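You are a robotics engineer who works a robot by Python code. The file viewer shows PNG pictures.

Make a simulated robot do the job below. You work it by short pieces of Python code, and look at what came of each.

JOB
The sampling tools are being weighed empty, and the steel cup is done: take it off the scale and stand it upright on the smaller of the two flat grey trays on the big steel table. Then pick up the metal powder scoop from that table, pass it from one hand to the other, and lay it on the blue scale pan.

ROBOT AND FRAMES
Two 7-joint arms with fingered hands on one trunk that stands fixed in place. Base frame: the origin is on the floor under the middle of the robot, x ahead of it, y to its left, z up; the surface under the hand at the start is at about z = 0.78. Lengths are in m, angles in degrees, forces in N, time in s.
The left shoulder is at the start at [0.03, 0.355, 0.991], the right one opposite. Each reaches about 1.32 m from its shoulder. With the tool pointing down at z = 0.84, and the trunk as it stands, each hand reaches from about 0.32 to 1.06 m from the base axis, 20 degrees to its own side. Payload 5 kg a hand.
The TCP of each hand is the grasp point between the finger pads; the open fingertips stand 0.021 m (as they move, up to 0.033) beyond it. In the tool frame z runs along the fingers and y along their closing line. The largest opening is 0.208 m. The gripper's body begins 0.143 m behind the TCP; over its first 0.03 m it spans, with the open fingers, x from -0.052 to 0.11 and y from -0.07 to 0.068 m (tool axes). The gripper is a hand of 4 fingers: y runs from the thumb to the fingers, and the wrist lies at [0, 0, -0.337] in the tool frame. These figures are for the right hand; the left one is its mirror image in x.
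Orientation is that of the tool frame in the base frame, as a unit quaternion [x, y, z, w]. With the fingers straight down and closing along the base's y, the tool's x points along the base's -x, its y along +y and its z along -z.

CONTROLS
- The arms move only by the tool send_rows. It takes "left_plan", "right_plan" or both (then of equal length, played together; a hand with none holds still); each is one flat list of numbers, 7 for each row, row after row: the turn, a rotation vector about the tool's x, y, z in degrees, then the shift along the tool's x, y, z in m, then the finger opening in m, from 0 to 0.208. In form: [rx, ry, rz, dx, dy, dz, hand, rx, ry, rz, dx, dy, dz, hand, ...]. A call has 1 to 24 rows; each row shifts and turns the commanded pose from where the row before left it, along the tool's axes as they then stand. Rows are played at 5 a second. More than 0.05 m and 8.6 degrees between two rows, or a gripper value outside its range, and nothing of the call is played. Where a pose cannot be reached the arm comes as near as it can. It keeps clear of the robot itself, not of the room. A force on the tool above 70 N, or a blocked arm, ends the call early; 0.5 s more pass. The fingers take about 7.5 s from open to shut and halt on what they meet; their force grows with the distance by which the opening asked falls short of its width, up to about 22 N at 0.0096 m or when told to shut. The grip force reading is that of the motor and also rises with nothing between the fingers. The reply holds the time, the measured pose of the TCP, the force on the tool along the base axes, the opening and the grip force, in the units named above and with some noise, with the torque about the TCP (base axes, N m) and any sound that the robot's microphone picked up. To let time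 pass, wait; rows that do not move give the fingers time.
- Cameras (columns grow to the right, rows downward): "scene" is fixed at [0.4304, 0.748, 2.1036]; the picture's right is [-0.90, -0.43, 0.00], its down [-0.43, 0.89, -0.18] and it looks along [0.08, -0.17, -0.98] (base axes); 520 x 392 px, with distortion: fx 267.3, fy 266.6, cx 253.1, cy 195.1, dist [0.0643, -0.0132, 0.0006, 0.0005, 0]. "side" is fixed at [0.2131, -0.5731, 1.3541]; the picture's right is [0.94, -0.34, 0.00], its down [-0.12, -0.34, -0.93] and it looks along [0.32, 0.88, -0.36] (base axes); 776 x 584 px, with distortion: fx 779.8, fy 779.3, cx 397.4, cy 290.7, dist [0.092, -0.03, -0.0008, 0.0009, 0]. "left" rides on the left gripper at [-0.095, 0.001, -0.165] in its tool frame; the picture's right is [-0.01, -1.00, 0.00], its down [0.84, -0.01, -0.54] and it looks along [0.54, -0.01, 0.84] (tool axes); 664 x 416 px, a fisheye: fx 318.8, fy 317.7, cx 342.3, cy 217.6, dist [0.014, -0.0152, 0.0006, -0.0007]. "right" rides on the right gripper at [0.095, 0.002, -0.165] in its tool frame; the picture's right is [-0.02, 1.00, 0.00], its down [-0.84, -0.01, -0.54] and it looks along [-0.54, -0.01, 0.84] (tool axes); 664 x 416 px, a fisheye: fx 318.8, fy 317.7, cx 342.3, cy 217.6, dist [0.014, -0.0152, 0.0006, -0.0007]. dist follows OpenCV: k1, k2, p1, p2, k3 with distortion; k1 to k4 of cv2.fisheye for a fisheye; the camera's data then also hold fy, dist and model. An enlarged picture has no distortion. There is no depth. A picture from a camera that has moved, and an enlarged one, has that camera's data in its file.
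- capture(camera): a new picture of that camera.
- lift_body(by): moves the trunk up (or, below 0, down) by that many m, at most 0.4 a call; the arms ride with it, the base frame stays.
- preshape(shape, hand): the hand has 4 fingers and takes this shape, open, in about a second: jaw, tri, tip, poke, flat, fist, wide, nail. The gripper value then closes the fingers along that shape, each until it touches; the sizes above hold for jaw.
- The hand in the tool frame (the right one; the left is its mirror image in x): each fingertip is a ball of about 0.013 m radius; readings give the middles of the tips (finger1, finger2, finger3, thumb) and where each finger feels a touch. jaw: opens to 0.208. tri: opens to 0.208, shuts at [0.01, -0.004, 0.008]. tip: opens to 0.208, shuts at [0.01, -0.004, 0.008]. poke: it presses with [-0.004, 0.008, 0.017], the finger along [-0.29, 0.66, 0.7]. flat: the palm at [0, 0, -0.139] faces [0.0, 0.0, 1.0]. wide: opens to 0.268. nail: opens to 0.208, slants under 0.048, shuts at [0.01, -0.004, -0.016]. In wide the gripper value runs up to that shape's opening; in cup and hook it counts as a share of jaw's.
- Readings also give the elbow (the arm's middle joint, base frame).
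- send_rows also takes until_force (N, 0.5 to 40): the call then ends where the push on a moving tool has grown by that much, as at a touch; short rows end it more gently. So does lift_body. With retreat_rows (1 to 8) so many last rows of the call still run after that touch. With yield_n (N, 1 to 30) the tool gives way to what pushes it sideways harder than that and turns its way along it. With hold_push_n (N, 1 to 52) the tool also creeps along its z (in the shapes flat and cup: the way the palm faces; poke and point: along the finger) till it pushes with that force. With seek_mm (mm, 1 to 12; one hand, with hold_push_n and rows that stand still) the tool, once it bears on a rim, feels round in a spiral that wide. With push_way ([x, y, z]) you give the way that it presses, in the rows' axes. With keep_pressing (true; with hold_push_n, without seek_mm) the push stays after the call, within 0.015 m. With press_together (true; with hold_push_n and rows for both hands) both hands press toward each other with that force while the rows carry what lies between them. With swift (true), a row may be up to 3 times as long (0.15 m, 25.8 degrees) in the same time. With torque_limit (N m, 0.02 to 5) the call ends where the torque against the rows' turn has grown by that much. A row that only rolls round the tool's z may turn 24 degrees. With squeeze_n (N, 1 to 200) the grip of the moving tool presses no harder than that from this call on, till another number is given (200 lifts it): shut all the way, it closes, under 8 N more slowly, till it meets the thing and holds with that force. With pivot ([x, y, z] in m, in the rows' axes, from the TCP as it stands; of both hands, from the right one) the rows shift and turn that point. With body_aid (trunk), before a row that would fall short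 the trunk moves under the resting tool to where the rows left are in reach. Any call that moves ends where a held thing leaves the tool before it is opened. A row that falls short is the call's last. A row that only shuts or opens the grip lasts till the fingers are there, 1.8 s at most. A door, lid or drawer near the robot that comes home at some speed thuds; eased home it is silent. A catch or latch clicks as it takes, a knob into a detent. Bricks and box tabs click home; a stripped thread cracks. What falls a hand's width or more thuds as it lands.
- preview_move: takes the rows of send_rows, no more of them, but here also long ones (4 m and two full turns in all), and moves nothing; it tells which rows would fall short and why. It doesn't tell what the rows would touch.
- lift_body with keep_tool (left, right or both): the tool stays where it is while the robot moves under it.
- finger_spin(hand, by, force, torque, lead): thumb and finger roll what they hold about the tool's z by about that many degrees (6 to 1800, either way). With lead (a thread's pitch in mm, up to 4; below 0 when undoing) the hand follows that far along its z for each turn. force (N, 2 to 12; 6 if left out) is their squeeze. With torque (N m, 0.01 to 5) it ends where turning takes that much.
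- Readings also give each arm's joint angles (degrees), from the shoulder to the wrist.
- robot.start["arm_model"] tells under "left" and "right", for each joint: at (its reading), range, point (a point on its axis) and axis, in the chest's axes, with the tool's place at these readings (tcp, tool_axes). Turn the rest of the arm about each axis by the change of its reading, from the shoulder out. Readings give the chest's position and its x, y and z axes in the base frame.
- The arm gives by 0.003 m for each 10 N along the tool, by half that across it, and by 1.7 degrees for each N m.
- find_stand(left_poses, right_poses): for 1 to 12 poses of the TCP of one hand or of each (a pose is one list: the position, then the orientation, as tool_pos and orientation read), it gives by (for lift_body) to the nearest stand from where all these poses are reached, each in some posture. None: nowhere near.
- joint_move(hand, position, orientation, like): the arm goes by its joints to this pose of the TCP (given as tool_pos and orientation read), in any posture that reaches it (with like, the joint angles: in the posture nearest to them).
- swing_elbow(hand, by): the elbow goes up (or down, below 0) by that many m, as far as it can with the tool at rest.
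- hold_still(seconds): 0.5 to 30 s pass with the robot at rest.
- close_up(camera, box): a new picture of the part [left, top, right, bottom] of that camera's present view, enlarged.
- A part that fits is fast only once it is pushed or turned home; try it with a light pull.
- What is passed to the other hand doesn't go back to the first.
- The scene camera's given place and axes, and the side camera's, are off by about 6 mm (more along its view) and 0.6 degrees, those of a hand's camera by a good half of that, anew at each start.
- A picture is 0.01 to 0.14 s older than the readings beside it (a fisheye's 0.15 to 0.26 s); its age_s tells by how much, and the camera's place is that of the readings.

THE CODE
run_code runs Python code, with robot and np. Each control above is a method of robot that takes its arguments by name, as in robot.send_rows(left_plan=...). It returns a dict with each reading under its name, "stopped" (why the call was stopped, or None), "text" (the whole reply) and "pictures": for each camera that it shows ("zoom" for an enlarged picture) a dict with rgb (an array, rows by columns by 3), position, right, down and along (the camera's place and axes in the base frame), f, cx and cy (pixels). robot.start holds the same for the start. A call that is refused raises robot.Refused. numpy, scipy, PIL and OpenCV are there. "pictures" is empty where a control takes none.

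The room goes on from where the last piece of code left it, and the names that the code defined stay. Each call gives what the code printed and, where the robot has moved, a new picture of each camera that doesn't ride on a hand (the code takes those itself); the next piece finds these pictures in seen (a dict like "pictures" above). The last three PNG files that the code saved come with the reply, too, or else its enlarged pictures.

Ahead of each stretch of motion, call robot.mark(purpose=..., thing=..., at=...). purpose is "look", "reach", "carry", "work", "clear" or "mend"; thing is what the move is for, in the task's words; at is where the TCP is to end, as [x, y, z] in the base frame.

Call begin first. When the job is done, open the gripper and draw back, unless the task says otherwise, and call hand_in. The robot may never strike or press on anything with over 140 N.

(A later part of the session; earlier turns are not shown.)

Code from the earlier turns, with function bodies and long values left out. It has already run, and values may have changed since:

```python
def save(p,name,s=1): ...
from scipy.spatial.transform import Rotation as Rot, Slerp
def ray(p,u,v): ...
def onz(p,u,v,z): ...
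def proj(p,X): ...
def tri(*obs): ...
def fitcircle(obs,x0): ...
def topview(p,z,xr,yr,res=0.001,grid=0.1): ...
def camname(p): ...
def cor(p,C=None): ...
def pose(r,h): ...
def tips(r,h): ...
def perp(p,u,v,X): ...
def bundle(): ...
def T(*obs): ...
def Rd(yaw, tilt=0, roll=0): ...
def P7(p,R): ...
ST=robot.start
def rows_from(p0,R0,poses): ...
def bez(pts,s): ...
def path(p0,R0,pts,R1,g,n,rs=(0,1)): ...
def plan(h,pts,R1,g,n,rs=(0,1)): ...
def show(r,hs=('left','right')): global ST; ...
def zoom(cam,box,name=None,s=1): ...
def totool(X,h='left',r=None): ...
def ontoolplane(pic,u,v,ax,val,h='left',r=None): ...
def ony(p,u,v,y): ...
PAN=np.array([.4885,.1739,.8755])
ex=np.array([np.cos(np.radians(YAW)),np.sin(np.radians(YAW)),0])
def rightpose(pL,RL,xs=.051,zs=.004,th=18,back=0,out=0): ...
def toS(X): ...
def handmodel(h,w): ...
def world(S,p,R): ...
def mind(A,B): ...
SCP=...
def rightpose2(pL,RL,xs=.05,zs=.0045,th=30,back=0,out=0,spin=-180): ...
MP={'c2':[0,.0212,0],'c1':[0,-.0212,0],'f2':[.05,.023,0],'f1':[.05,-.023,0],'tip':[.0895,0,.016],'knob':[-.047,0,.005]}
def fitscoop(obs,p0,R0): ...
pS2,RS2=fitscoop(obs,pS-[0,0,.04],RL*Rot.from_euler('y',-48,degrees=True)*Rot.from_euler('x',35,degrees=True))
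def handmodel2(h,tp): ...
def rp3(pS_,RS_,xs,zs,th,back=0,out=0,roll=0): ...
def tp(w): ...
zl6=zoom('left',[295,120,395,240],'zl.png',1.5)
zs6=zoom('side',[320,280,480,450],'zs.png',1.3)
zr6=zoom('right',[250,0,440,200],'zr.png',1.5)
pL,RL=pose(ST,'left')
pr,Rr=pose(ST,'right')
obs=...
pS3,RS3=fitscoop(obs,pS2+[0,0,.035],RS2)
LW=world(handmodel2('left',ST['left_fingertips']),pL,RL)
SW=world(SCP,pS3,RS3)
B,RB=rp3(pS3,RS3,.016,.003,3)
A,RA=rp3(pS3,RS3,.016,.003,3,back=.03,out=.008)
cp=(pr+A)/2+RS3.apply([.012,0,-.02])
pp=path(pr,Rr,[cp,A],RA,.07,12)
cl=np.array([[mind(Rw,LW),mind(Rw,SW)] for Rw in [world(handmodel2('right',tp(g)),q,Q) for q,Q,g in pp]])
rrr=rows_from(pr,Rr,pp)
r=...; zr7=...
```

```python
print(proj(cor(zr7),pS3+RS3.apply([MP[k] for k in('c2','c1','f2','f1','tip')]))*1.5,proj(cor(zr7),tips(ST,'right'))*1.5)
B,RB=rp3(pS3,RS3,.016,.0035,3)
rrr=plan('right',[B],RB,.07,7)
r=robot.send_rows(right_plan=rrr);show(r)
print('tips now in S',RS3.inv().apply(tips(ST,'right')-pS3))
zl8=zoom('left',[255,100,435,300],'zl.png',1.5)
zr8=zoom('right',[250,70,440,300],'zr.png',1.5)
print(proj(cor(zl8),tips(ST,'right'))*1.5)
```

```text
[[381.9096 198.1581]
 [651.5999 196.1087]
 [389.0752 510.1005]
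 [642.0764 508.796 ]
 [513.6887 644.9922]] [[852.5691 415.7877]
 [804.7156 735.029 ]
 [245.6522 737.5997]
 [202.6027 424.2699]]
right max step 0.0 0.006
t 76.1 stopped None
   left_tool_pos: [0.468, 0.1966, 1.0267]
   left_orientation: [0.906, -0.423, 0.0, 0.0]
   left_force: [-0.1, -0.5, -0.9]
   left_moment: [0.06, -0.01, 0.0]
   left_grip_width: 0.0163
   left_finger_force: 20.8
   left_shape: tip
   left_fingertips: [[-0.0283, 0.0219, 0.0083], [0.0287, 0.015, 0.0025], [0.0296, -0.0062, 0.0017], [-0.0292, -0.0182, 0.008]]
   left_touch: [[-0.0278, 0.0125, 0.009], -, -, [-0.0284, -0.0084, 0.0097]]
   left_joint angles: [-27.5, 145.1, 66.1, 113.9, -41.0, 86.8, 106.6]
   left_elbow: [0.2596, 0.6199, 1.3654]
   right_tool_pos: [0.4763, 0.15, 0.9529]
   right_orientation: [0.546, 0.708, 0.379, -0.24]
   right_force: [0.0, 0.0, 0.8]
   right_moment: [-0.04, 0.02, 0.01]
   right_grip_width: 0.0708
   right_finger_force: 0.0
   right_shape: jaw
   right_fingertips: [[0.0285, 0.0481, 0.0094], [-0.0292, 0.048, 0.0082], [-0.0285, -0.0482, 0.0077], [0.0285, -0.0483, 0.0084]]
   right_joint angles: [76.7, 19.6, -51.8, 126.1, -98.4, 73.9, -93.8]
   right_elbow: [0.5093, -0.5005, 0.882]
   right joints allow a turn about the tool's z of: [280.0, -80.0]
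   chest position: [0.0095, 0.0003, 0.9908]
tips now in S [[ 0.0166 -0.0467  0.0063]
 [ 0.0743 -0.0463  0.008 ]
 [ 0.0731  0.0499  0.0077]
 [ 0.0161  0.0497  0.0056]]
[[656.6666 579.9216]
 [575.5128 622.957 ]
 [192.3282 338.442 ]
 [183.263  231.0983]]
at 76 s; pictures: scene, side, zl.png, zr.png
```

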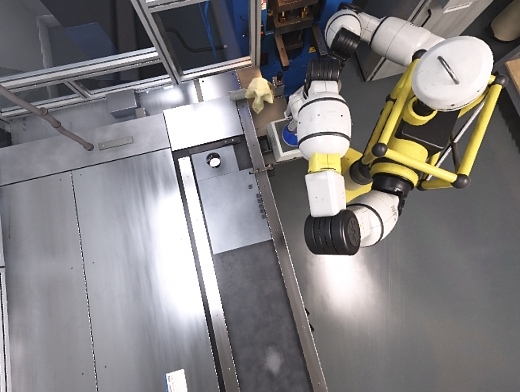

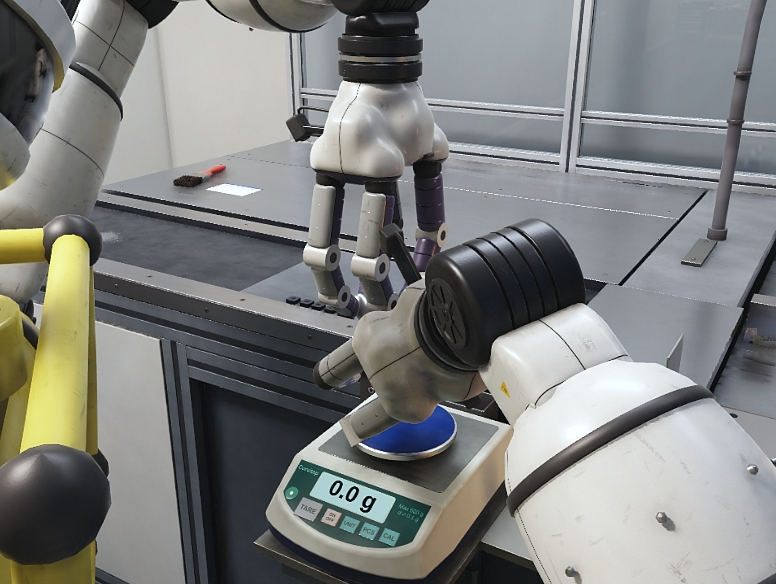

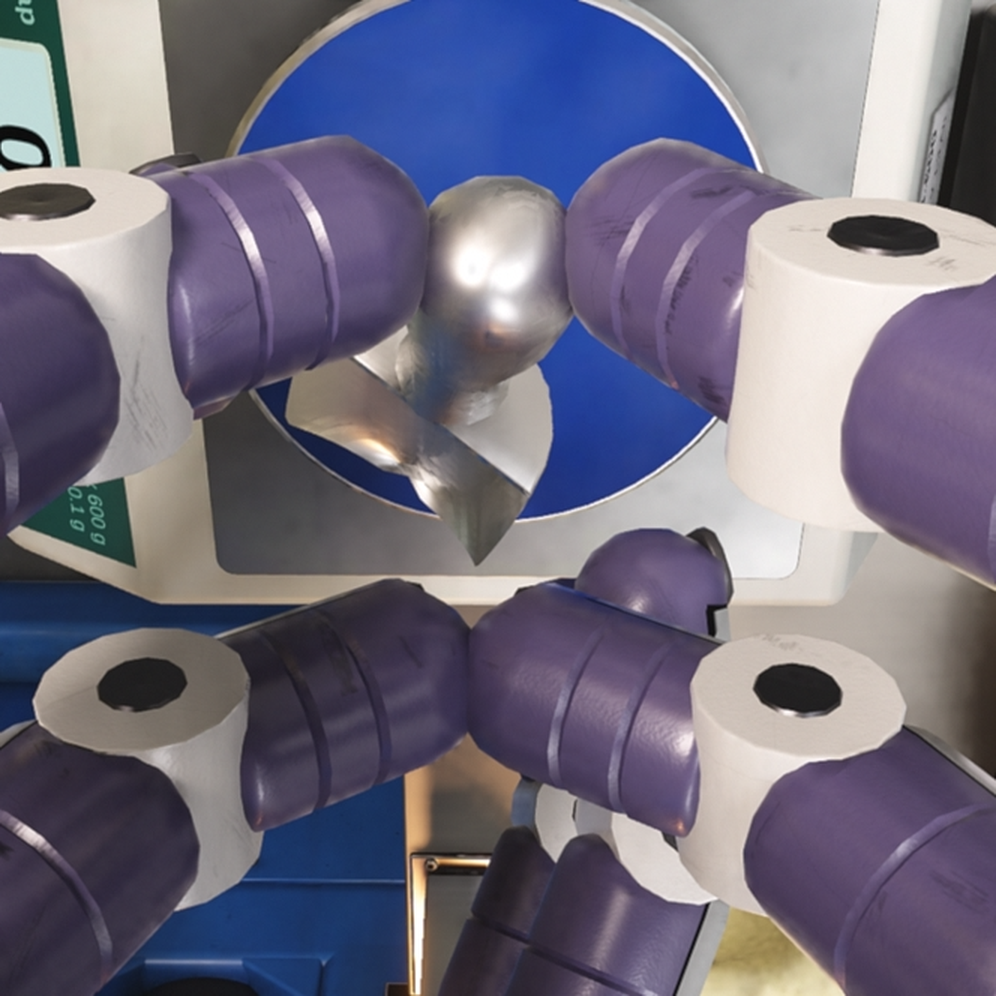

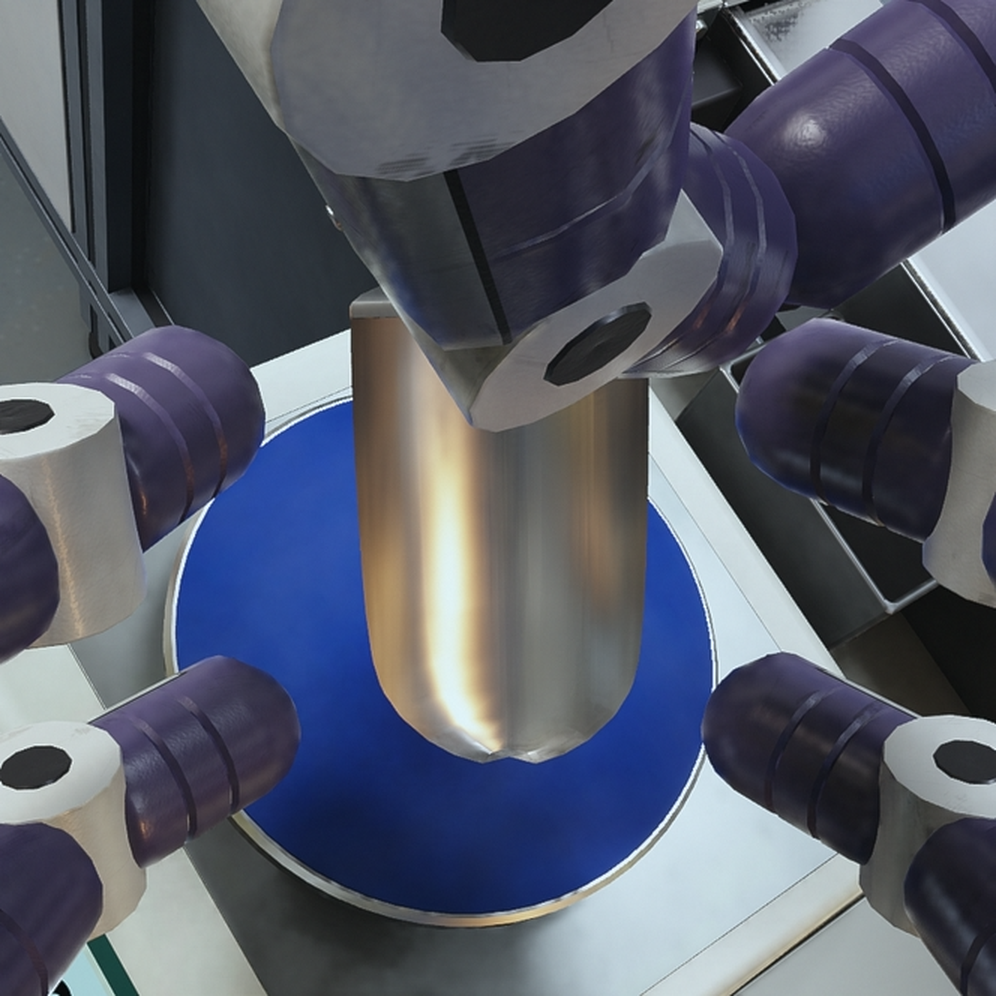

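```python
r=robot.send_rows(right_plan=[0,0,0,0,0,0,0.0],squeeze_n=10);show(r)
print('tips now in S',RS3.inv().apply(tips(ST,'right')-pS3))
zl9=zoom('left',[255,100,435,300],'zl.png',1.5)
zr9=zoom('right',[250,70,440,300],'zr.png',1.5)
```

```text
t 78.3 stopped None
   left_tool_pos: [0.468, 0.1966, 1.0268]
   left_orientation: [0.906, -0.423, 0.0, 0.0]
   left_force: [-0.5, 0.3, 0.1]
   left_mean force: [-0.16, -0.1, -0.99]
   left_moment: [0.02, 0.01, -0.01]
   left_grip_width: 0.0163
   left_finger_force: 20.7
   left_shape: tip
   left_fingertips: [[-0.0283, 0.0219, 0.0083], [0.0287, 0.015, 0.0025], [0.0296, -0.0062, 0.0017], [-0.0292, -0.0182, 0.008]]
   left_touch: [[-0.0283, 0.0124, 0.0092], -, -, [-0.0276, -0.0088, 0.009]]
   left_joint angles: [-27.5, 145.1, 66.1, 113.8, -40.9, 86.8, 106.5]
   left_elbow: [0.2608, 0.6213, 1.3622]
   right_tool_pos: [0.4764, 0.1498, 0.9529]
   right_orientation: [0.546, 0.708, 0.379, -0.239]
   right_force: [-0.1, 0.5, -0.2]
   right_mean force: [0.16, 0.17, 0.01]
   right_moment: [-0.03, -0.04, -0.01]
   right_grip_width: 0.0381
   right_finger_force: 9.7
   right_shape: jaw
   right_fingertips: [[0.0291, 0.0324, 0.0088], [-0.0298, 0.0285, 0.0081], [-0.0295, -0.0299, 0.0079], [0.029, -0.0323, 0.0081]]
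   right_touch: [[0.0291, 0.0218, 0.006], [-0.0259, 0.0209, 0.0083], [-0.026, -0.0208, 0.0083], [0.0289, -0.022, 0.0071]]
   right_joint angles: [76.7, 19.6, -51.8, 126.1, -98.4, 74.0, -93.8]
   right_elbow: [0.5093, -0.5005, 0.882]
   right joints allow a turn about the tool's z of: [280.0, -80.0]
   chest position: [0.0095, 0.0003, 0.9908]
tips now in S [[ 0.0161 -0.0311  0.0056]
 [ 0.075  -0.0269  0.0077]
 [ 0.0744  0.0315  0.0077]
 [ 0.0159  0.0336  0.0051]]
at 78 s; pictures: scene, side, zl.png, zr.png
```

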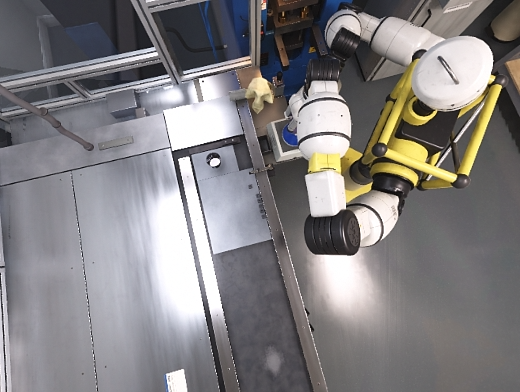

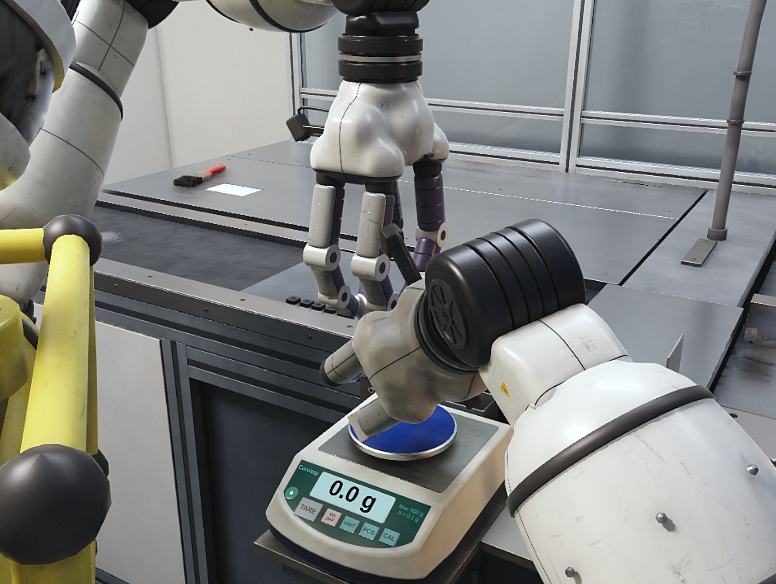

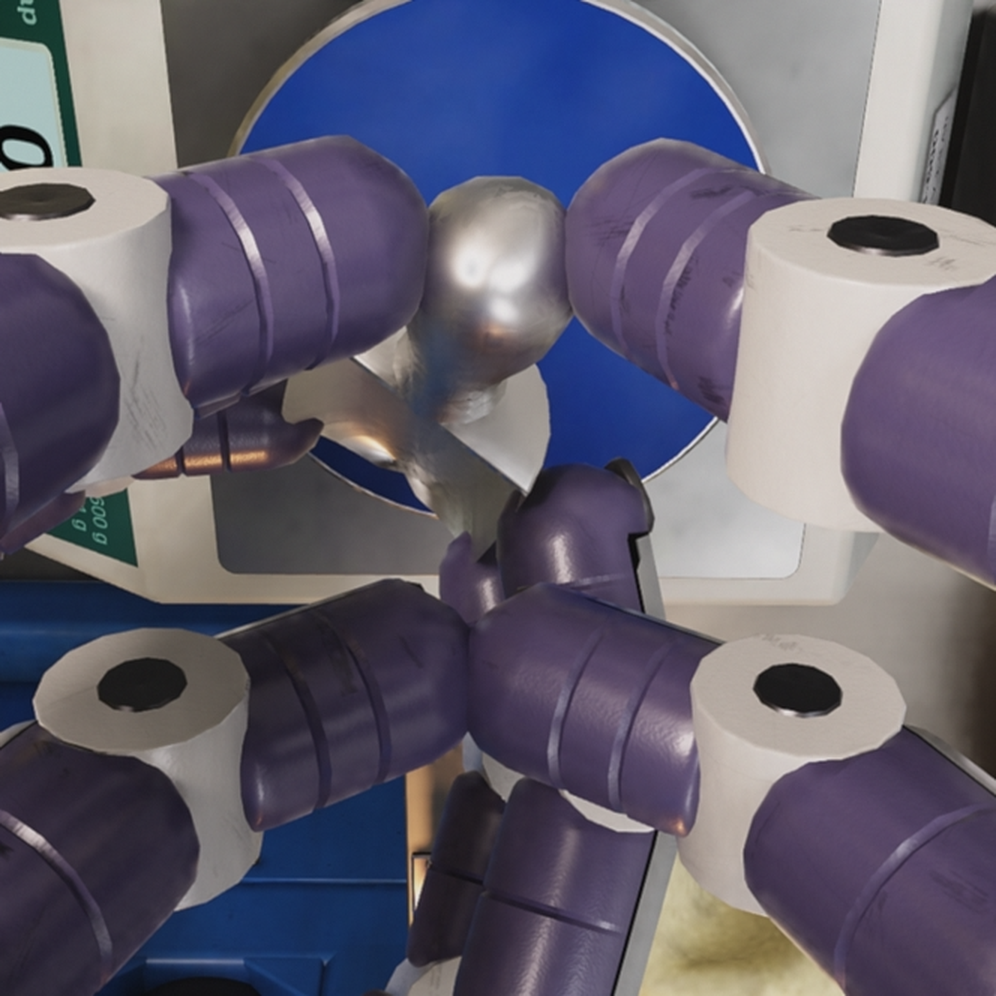

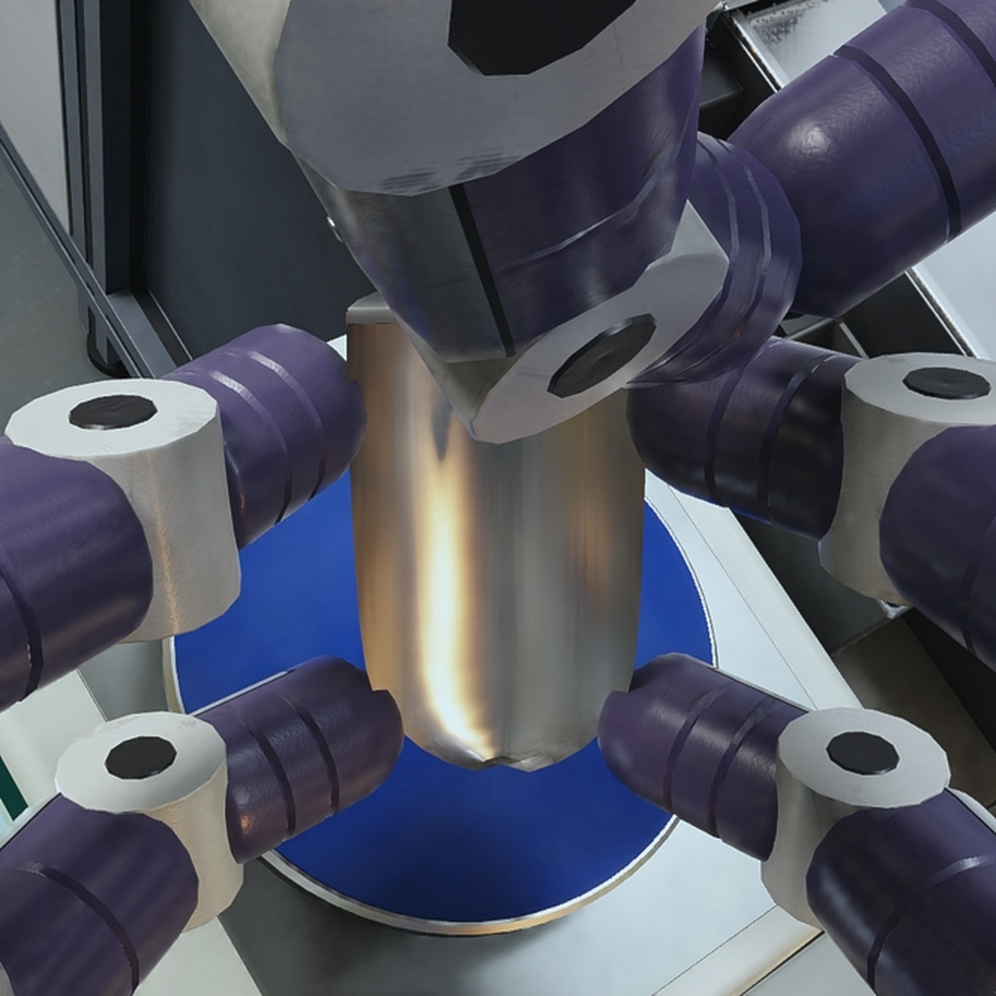

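```python
PARK=np.array([.45,.56,1.11])
robot.mark(purpose='clear',thing='metal powder scoop',at=list(map(float,PARK)))
r=robot.send_rows(left_plan=[0,0,0,0,0,0,.048]);show(r)
zl9=zoom('left',[255,100,435,300],'zl.png',1.5)
zr9=zoom('right',[250,70,440,300],'zr.png',1.5)
```

```text
t 79.5 stopped None
   left_tool_pos: [0.4681, 0.1966, 1.027]
   left_orientation: [0.906, -0.423, 0.0, 0.0]
   left_force: [-0.6, -0.1, 0.6]
   left_mean force: [-0.26, -0.01, 0.0]
   left_moment: [-0.03, 0.01, 0.02]
   left_grip_width: 0.0482
   left_finger_force: 0.0
   left_shape: tip
   left_fingertips: [[-0.0297, 0.0377, 0.009], [0.0282, 0.0364, 0.0079], [0.0297, -0.0355, 0.0079], [-0.0291, -0.037, 0.0079]]
   left_joint angles: [-27.5, 145.0, 66.1, 113.8, -41.0, 86.8, 106.6]
   left_elbow: [0.2593, 0.6192, 1.3592]
   right_tool_pos: [0.4763, 0.1498, 0.9528]
   right_orientation: [0.546, 0.708, 0.379, -0.239]
   right_force: [-0.3, -0.4, -0.4]
   right_mean force: [0.11, 0.16, -0.09]
   right_moment: [-0.01, -0.04, -0.01]
   right_grip_width: 0.0382
   right_finger_force: 10.0
   right_shape: jaw
   right_fingertips: [[0.0291, 0.0324, 0.0088], [-0.0298, 0.0285, 0.0081], [-0.0289, -0.0293, 0.0083], [0.029, -0.0323, 0.0081]]
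   right_touch: [[0.0289, 0.0223, 0.0063], [-0.0262, 0.02, 0.0076], [-0.0266, -0.0202, 0.0076], [0.0283, -0.0221, 0.007]]
   right_joint angles: [76.7, 19.6, -51.8, 126.2, -98.4, 73.9, -93.9]
   right_elbow: [0.5084, -0.4983, 0.8816]
   left joints allow a turn about the tool's z of: [300.0, -60.0]
   chest position: [0.0095, 0.0003, 0.9908]
at 80 s; pictures: scene, side, zl.png, zr.png
```

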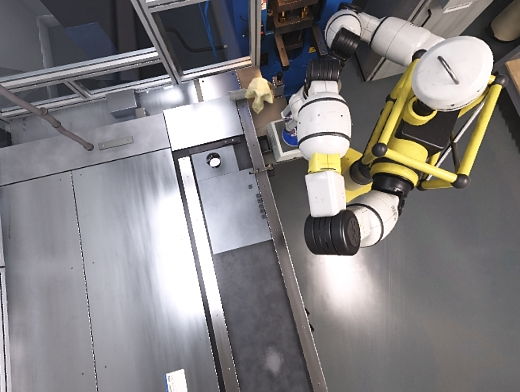

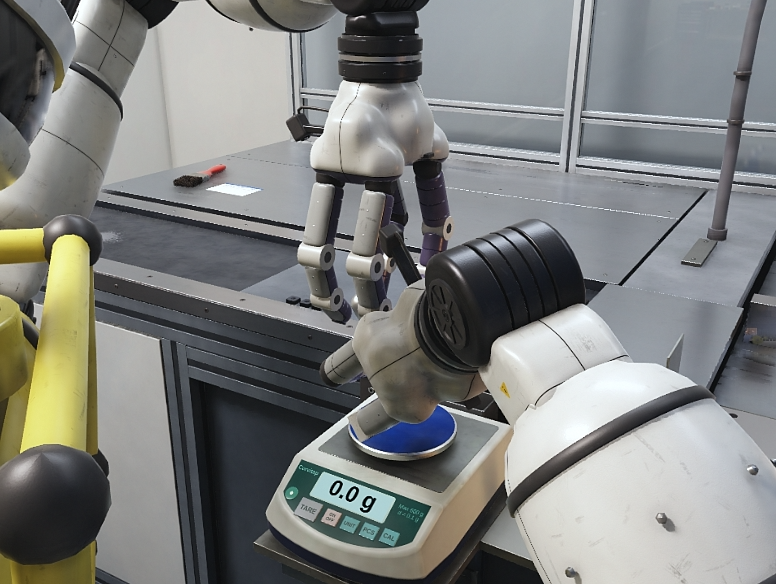

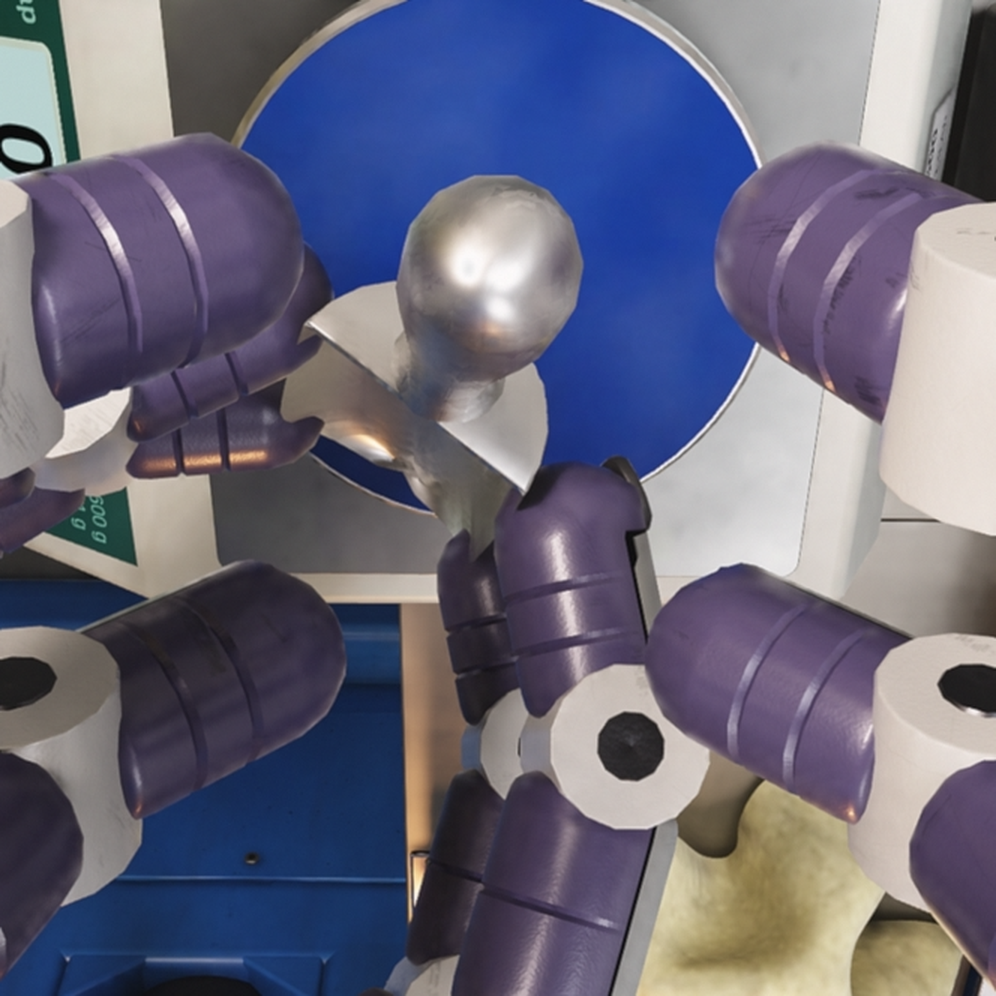

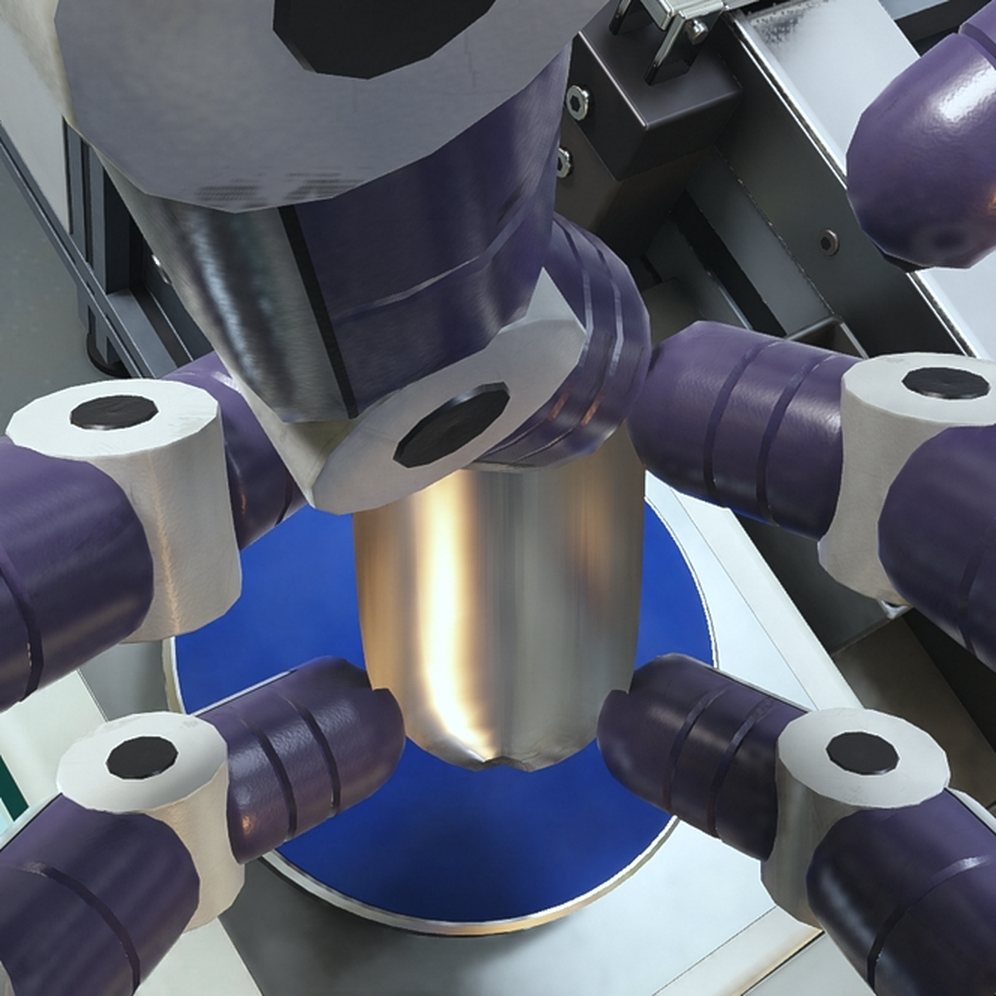

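```python
pL,RL=pose(ST,'left');pr,Rr=pose(ST,'right')
pSR=Rr.inv().apply(pS3-pr);pSR[1]=0;RSR=Rr.inv()*RS3;print(pSR,RSR.as_euler('ZYX',degrees=True))
RSR=Rot.from_euler('ZY',[180,RSR.as_euler('ZYX',degrees=True)[1]],degrees=True)
best=min(range(270,350),key=lambda y:(RS3.inv()*Rd(y)).magnitude());print('yaw',best)
RSf=Rd(best);RRf=RSf*RSR.inv()
pSf=PAN+[0,0,.023]-RSf.apply([.012,0,0]);PL=pSf-RRf.apply(pSR);print(PL)
hov=PL+[0,0,.013]
n=22
pl_=path(pL,RL,[pL+[0,0,.05]-ex*.012,pL+[0,0,.08]-ex*.05,[.44,.36,1.11],PARK],Rd(285),.08,14,rs=(.3,1))
pl_=[(q,Q,.048 if i<3 else .08) for i,(q,Q,g) in enumerate(pl_)];pl_+=[pl_[-1]]*(n-14)
pr_=[(pr,Rr,0.)]*7+path(pr,Rr,[hov+[0,0,.045],hov],RRf,0.,n-7,rs=(0,.88))
cl=[]
KN_=np.r_[SCP,[[-.047,0,.005,.013],[-.03,0,.005,.011],[-.012,0,.006,.009]]]
for (a1,A1,g1),(a2,A2,g2) in zip(pl_,pr_):
    Lw=world(handmodel2('left',tp(g1)),a1,A1);Rw=world(handmodel2('right',ST['right_fingertips']),a2,A2);Sw=world(KN_,a2+A2.apply(pSR),A2*RSR)
    cl.append([mind(Lw,Rw),mind(Lw,Sw),(Sw[:,2]-Sw[:,3]).min(),(Rw[:,2]-Rw[:,3]).min()])
cl=np.array(cl);print(cl.T)
rl=rows_from(pL,RL,pl_);rrr=rows_from(pr,Rr,pr_)
pv=robot.preview_move(left_plan=rl,right_plan=rrr)['text'];print(pv)
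if pv.startswith('every') and cl[:,:2].min()>.008 and cl[:,2:].min()>.884:
    robot.mark(purpose='carry',thing='metal powder scoop',at=list(map(float,PL)))
    r=robot.send_rows(left_plan=rl,right_plan=rrr);show(r)
    zs10=zoom('side',[310,310,510,480],'zs.png',1.3)
    zr10=zoom('right',[220,10,470,300],'zr.png',1.5)
```

```text
[0.0454 0.     0.0038] [179.7238   2.7511  -0.2429]
yaw 285
[0.4972 0.1416 0.9001]
[[0.0183 0.0281 0.0463 0.076  0.1114 0.1418 0.1685 0.1973 0.2285 0.2618 0.2969 0.3274 0.3348 0.3303 0.3153 0.3004 0.2857 0.2712 0.2575 0.2564 0.2566 0.2567]
 [0.0106 0.0209 0.0357 0.0454 0.056  0.0768 0.1037 0.1342 0.1666 0.2004 0.2356 0.2659 0.2869 0.2987 0.3021 0.3063 0.3112 0.3169 0.3232 0.3256 0.3268 0.3275]
 [0.9047 0.9047 0.9047 0.9047 0.9047 0.9047 0.9047 0.9051 0.9058 0.9065 0.9064 0.9053 0.9037 0.9019 0.9002 0.8986 0.8972 0.896  0.895  0.8919 0.8896 0.8885]
 [0.9045 0.9045 0.9045 0.9045 0.9045 0.9045 0.9045 0.9051 0.9061 0.9073 0.9076 0.9069 0.9055 0.9039 0.9023 0.9007 0.8992 0.8978 0.8965 0.8933 0.8911 0.89  ]]
every row is in reach
left fingertips at the last pose, as now bent (base frame): [[0.407, 0.578, 1.101], [0.423, 0.522, 1.102], [0.491, 0.541, 1.102], [0.478, 0.597, 1.102]]
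right fingertips at the last pose, as now bent (base frame): [[0.521, 0.179, 0.907], [0.534, 0.122, 0.904], [0.478, 0.107, 0.904], [0.46, 0.162, 0.907]]
t 84.2 stopped None
   left_tool_pos: [0.4497, 0.5593, 1.1099]
   left_orientation: [0.793, -0.609, -0.001, 0.0]
   left_force: [-0.1, -0.9, 0.5]
   left_moment: [-0.02, -0.04, 0.0]
   left_grip_width: 0.0793
   left_finger_force: 0.1
   left_shape: tip
   left_fingertips: [[-0.029, 0.0533, 0.0095], [0.0296, 0.0523, 0.008], [0.0293, -0.0523, 0.0076], [-0.0295, -0.0524, 0.0084]]
   left_joint angles: [1.7, 122.5, 33.8, 105.5, -47.7, 107.5, 47.6]
   left_elbow: [0.0627, 0.7728, 1.2795]
   right_tool_pos: [0.498, 0.1416, 0.9116]
   right_orientation: [0.607, 0.795, 0.018, -0.019]
   right_force: [-0.4, 0.0, 0.2]
   right_moment: [-0.03, -0.07, 0.01]
   right_grip_width: 0.0382
   right_finger_force: 9.8
   right_shape: jaw
   right_fingertips: [[0.0291, 0.0324, 0.0088], [-0.0298, 0.0285, 0.0081], [-0.0289, -0.0293, 0.0083], [0.0311, -0.0324, 0.0083]]
   right_touch: [[0.0288, 0.0219, 0.0066], [-0.0259, 0.0195, 0.0084], [-0.0264, -0.0196, 0.0081], [0.029, -0.0222, 0.0066]]
   right_joint angles: [108.0, 1.6, -76.3, 94.4, -72.6, 99.4, -98.6]
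   right_elbow: [0.5186, -0.332, 1.1378]
   left joints allow a turn about the tool's z of: [220.0, -140.0]
   right joints allow a turn about the tool's z of: [310.0, -70.0]
   chest position: [0.0095, 0.0003, 0.9908]
at 84 s; pictures: scene, side, zs.png, zr.png
```

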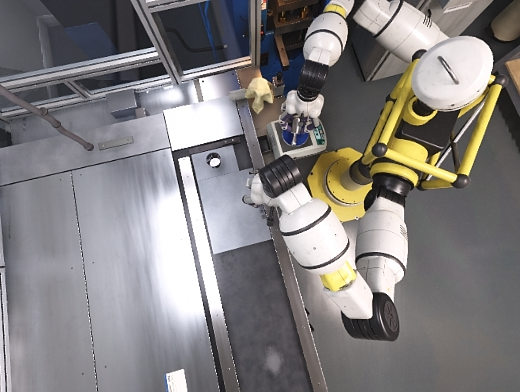

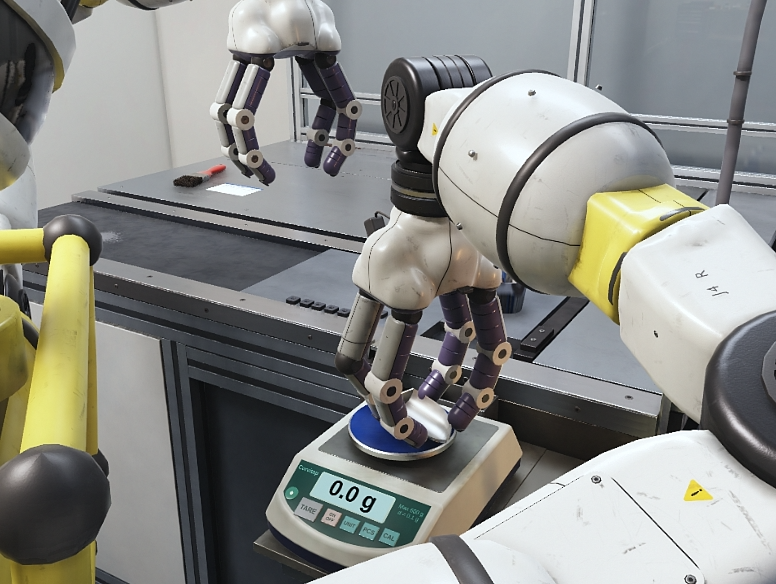

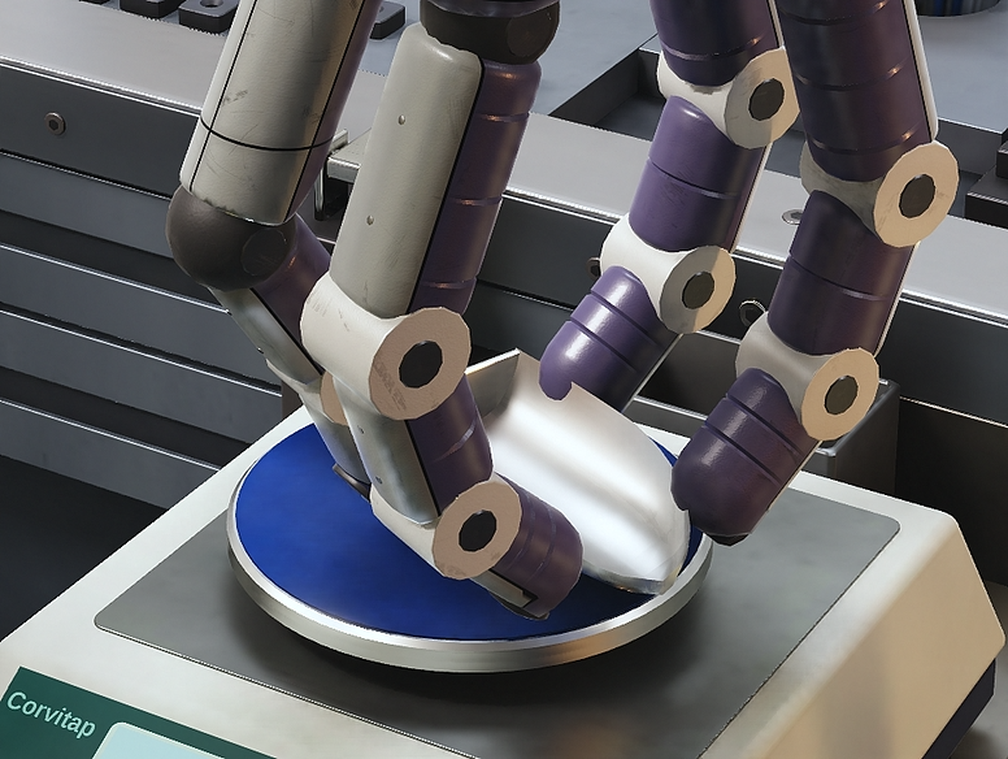

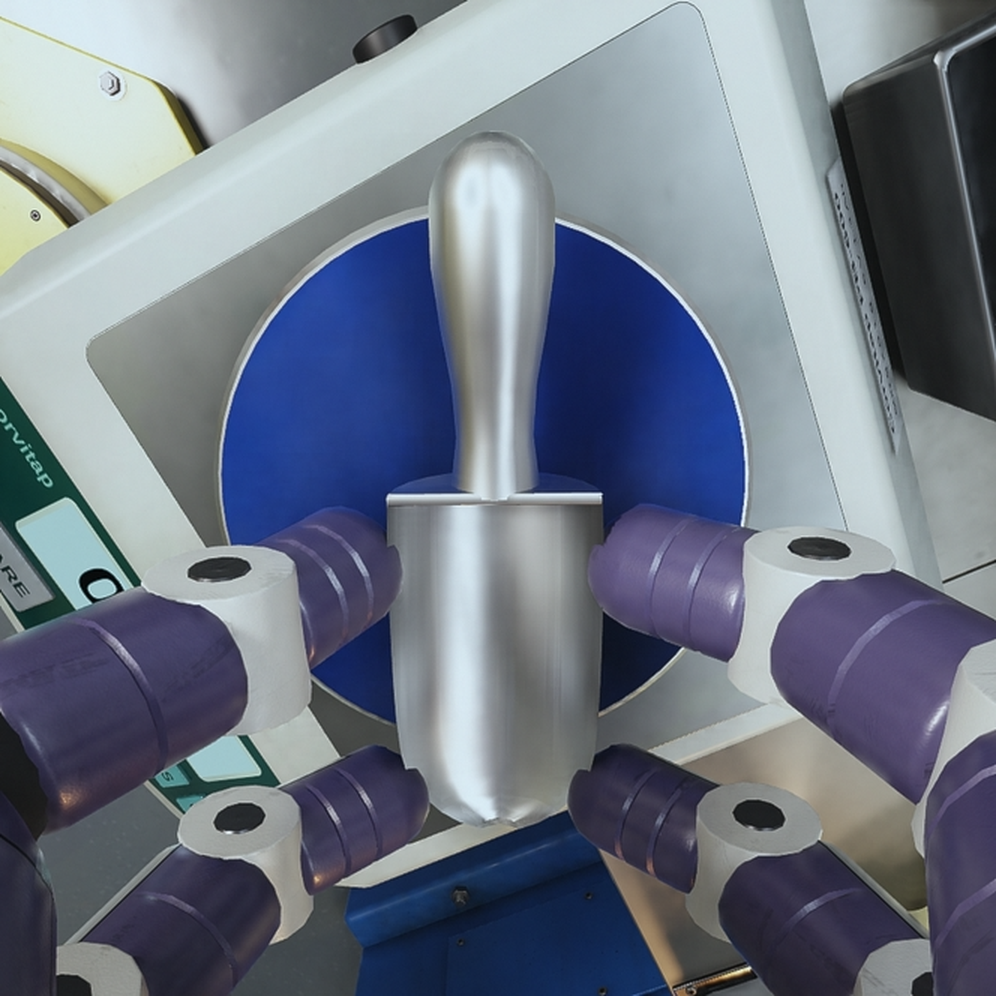

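```python
pr,Rr=pose(ST,'right')
rrr=rows_from(pr,Rr,[(pr-[0,0,d],Rr,0.) for d in(.004,.007,.0085,.0095,.0105,.0115,.0125,.0135,.0145,.0155)])
r=robot.send_rows(right_plan=rrr,until_force=2);show(r,('right',))
zs10=zoom('side',[290,330,520,540],'zs.png',1.3)
zr10=zoom('right',[220,10,470,300],'zr.png',1.5)
```

```text
t 86.7 stopped stopped in row 10 (right hand): the force on the tool changed by as much as was asked; the commanded pose now lies on the row's line, as far along as the tool got
   right_tool_pos: [0.4994, 0.1431, 0.9002]
   right_orientation: [0.607, 0.795, 0.019, -0.019]
   right_force: [-1.4, 0.6, 0.4]
   right_moment: [-0.02, 0.01, -0.03]
   right_grip_width: 0.0384
   right_finger_force: 10.0
   right_shape: jaw
   right_fingertips: [[0.0285, 0.0308, 0.0084], [-0.0298, 0.0285, 0.0081], [-0.0289, -0.0293, 0.0083], [0.0311, -0.0324, 0.0083]]
   right_touch: [[0.0295, 0.0226, 0.0063], [-0.0257, 0.0194, 0.0081], [-0.0264, -0.0204, 0.0084], [0.0286, -0.0223, 0.0061]]
   right_joint angles: [107.2, 1.7, -76.8, 95.1, -73.3, 98.8, -98.4]
   right_elbow: [0.5205, -0.3318, 1.1316]
   right joints allow a turn about the tool's z of: [310.0, -70.0]
   chest position: [0.0095, 0.0003, 0.9908]
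   stopped in row 10 (right hand): the force on the tool changed by as much as was asked; the commanded pose now lies on the row's line, as far along as the tool got
at 87 s; pictures: scene, side, zs.png, zr.png
```

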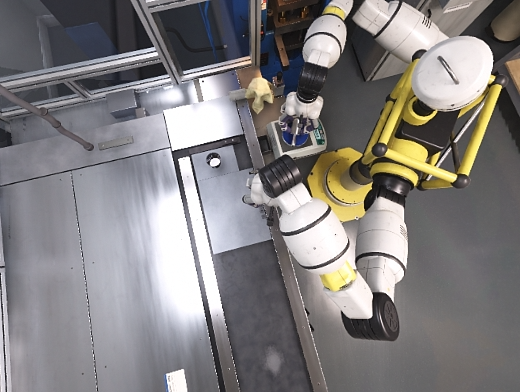

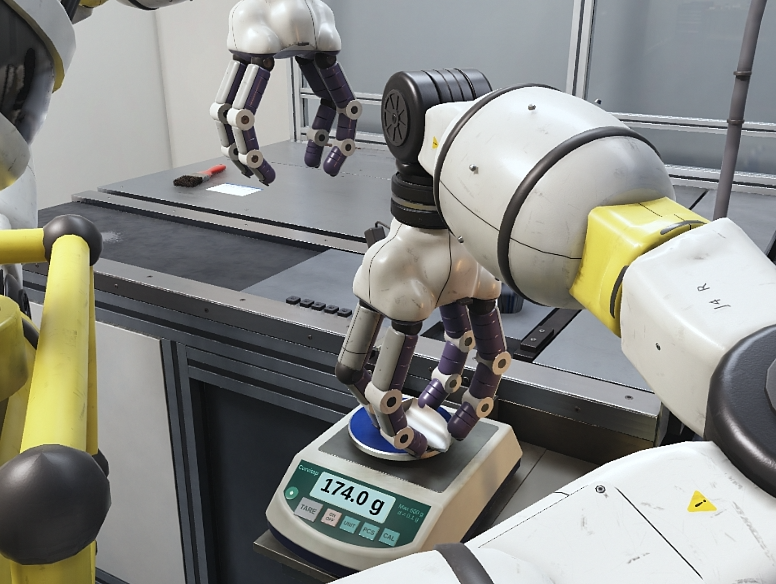

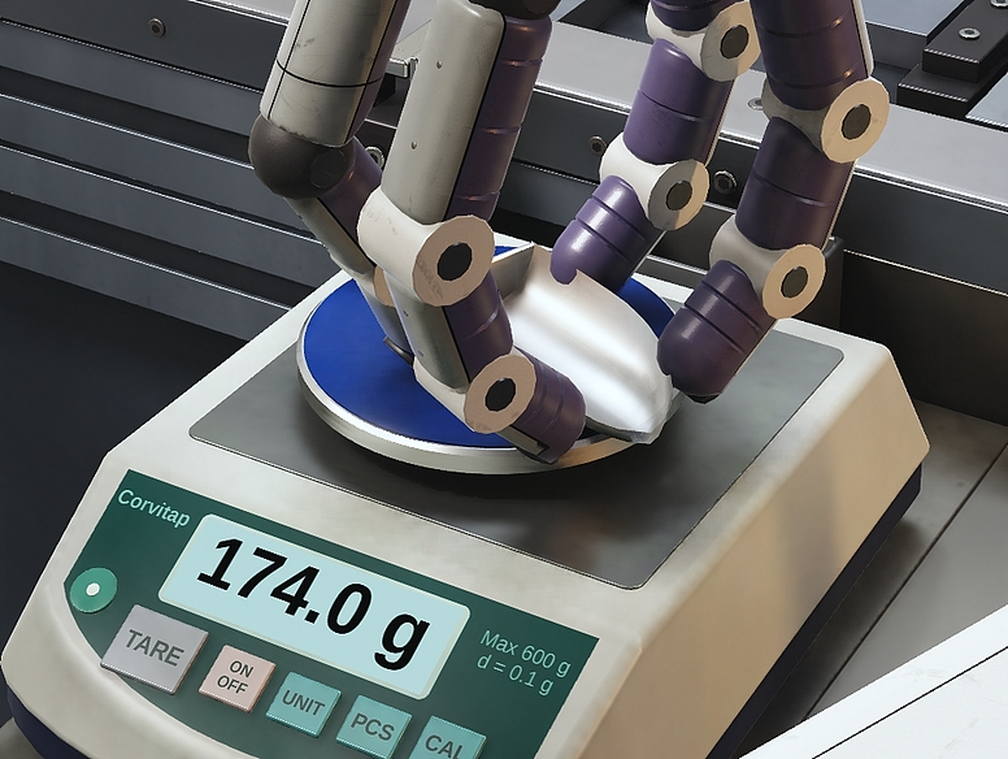

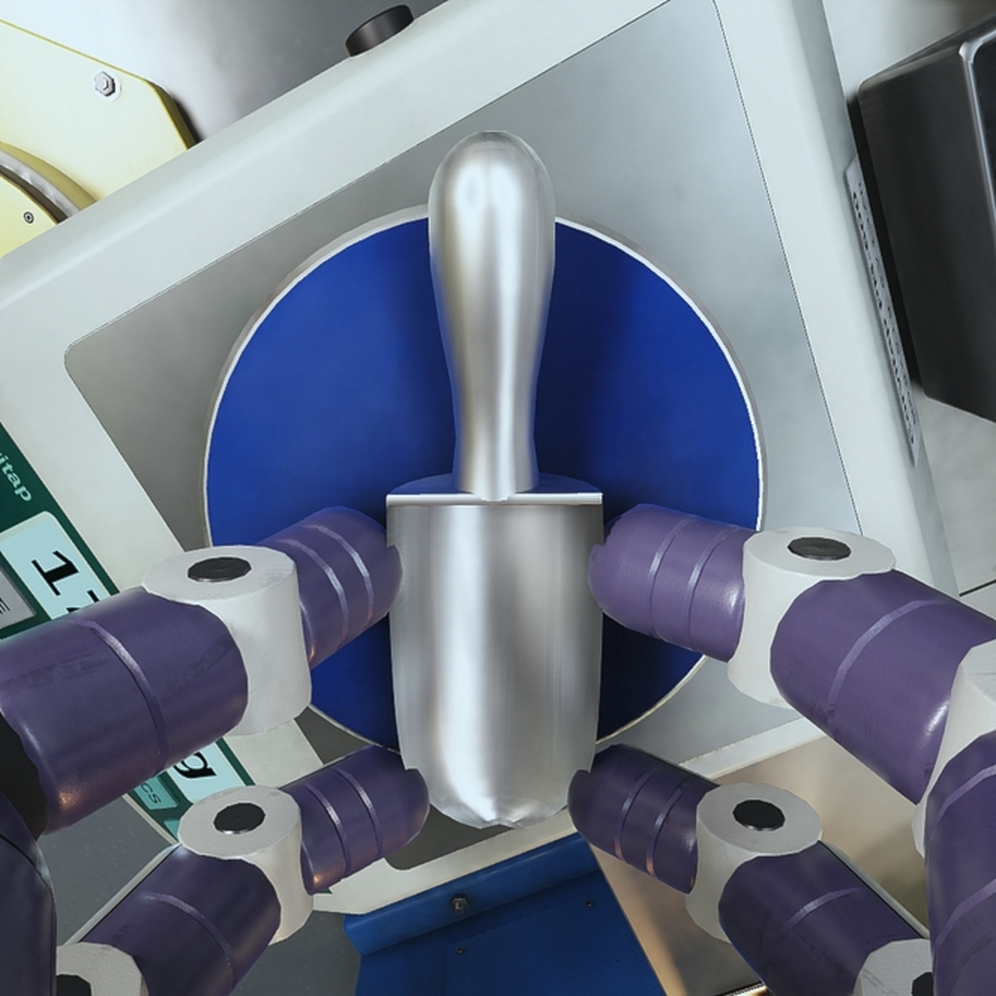

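```python
RP=np.array([.56,-.01,1.08])
robot.mark(purpose='clear',thing='metal powder scoop',at=list(map(float,RP)))
r=robot.send_rows(right_plan=[0,0,0,0,0,0,.082]);show(r,('right',))
zs10=zoom('side',[290,330,520,540],'zs.png',1.3)
zr10=zoom('right',[220,10,470,300],'zr.png',1.5)
```

```text
t 87.8 stopped None
   right_tool_pos: [0.4993, 0.1432, 0.9001]
   right_orientation: [0.607, 0.795, 0.019, -0.019]
   right_force: [-0.4, 0.1, 0.1]
   right_mean force: [-0.01, 0.03, 0.4]
   right_moment: [0.0, -0.01, 0.0]
   right_grip_width: 0.082
   right_finger_force: 0.1
   right_shape: jaw
   right_fingertips: [[0.0285, 0.0537, 0.008], [-0.0289, 0.0546, 0.0083], [-0.0292, -0.0537, 0.0081], [0.0302, -0.0546, 0.0078]]
   right_joint angles: [107.2, 1.7, -76.8, 95.1, -73.3, 98.8, -98.4]
   right_elbow: [0.5205, -0.3318, 1.1316]
   right joints allow a turn about the tool's z of: [310.0, -70.0]
   chest position: [0.0095, 0.0003, 0.9908]
at 88 s; pictures: scene, side, zs.png, zr.png
```

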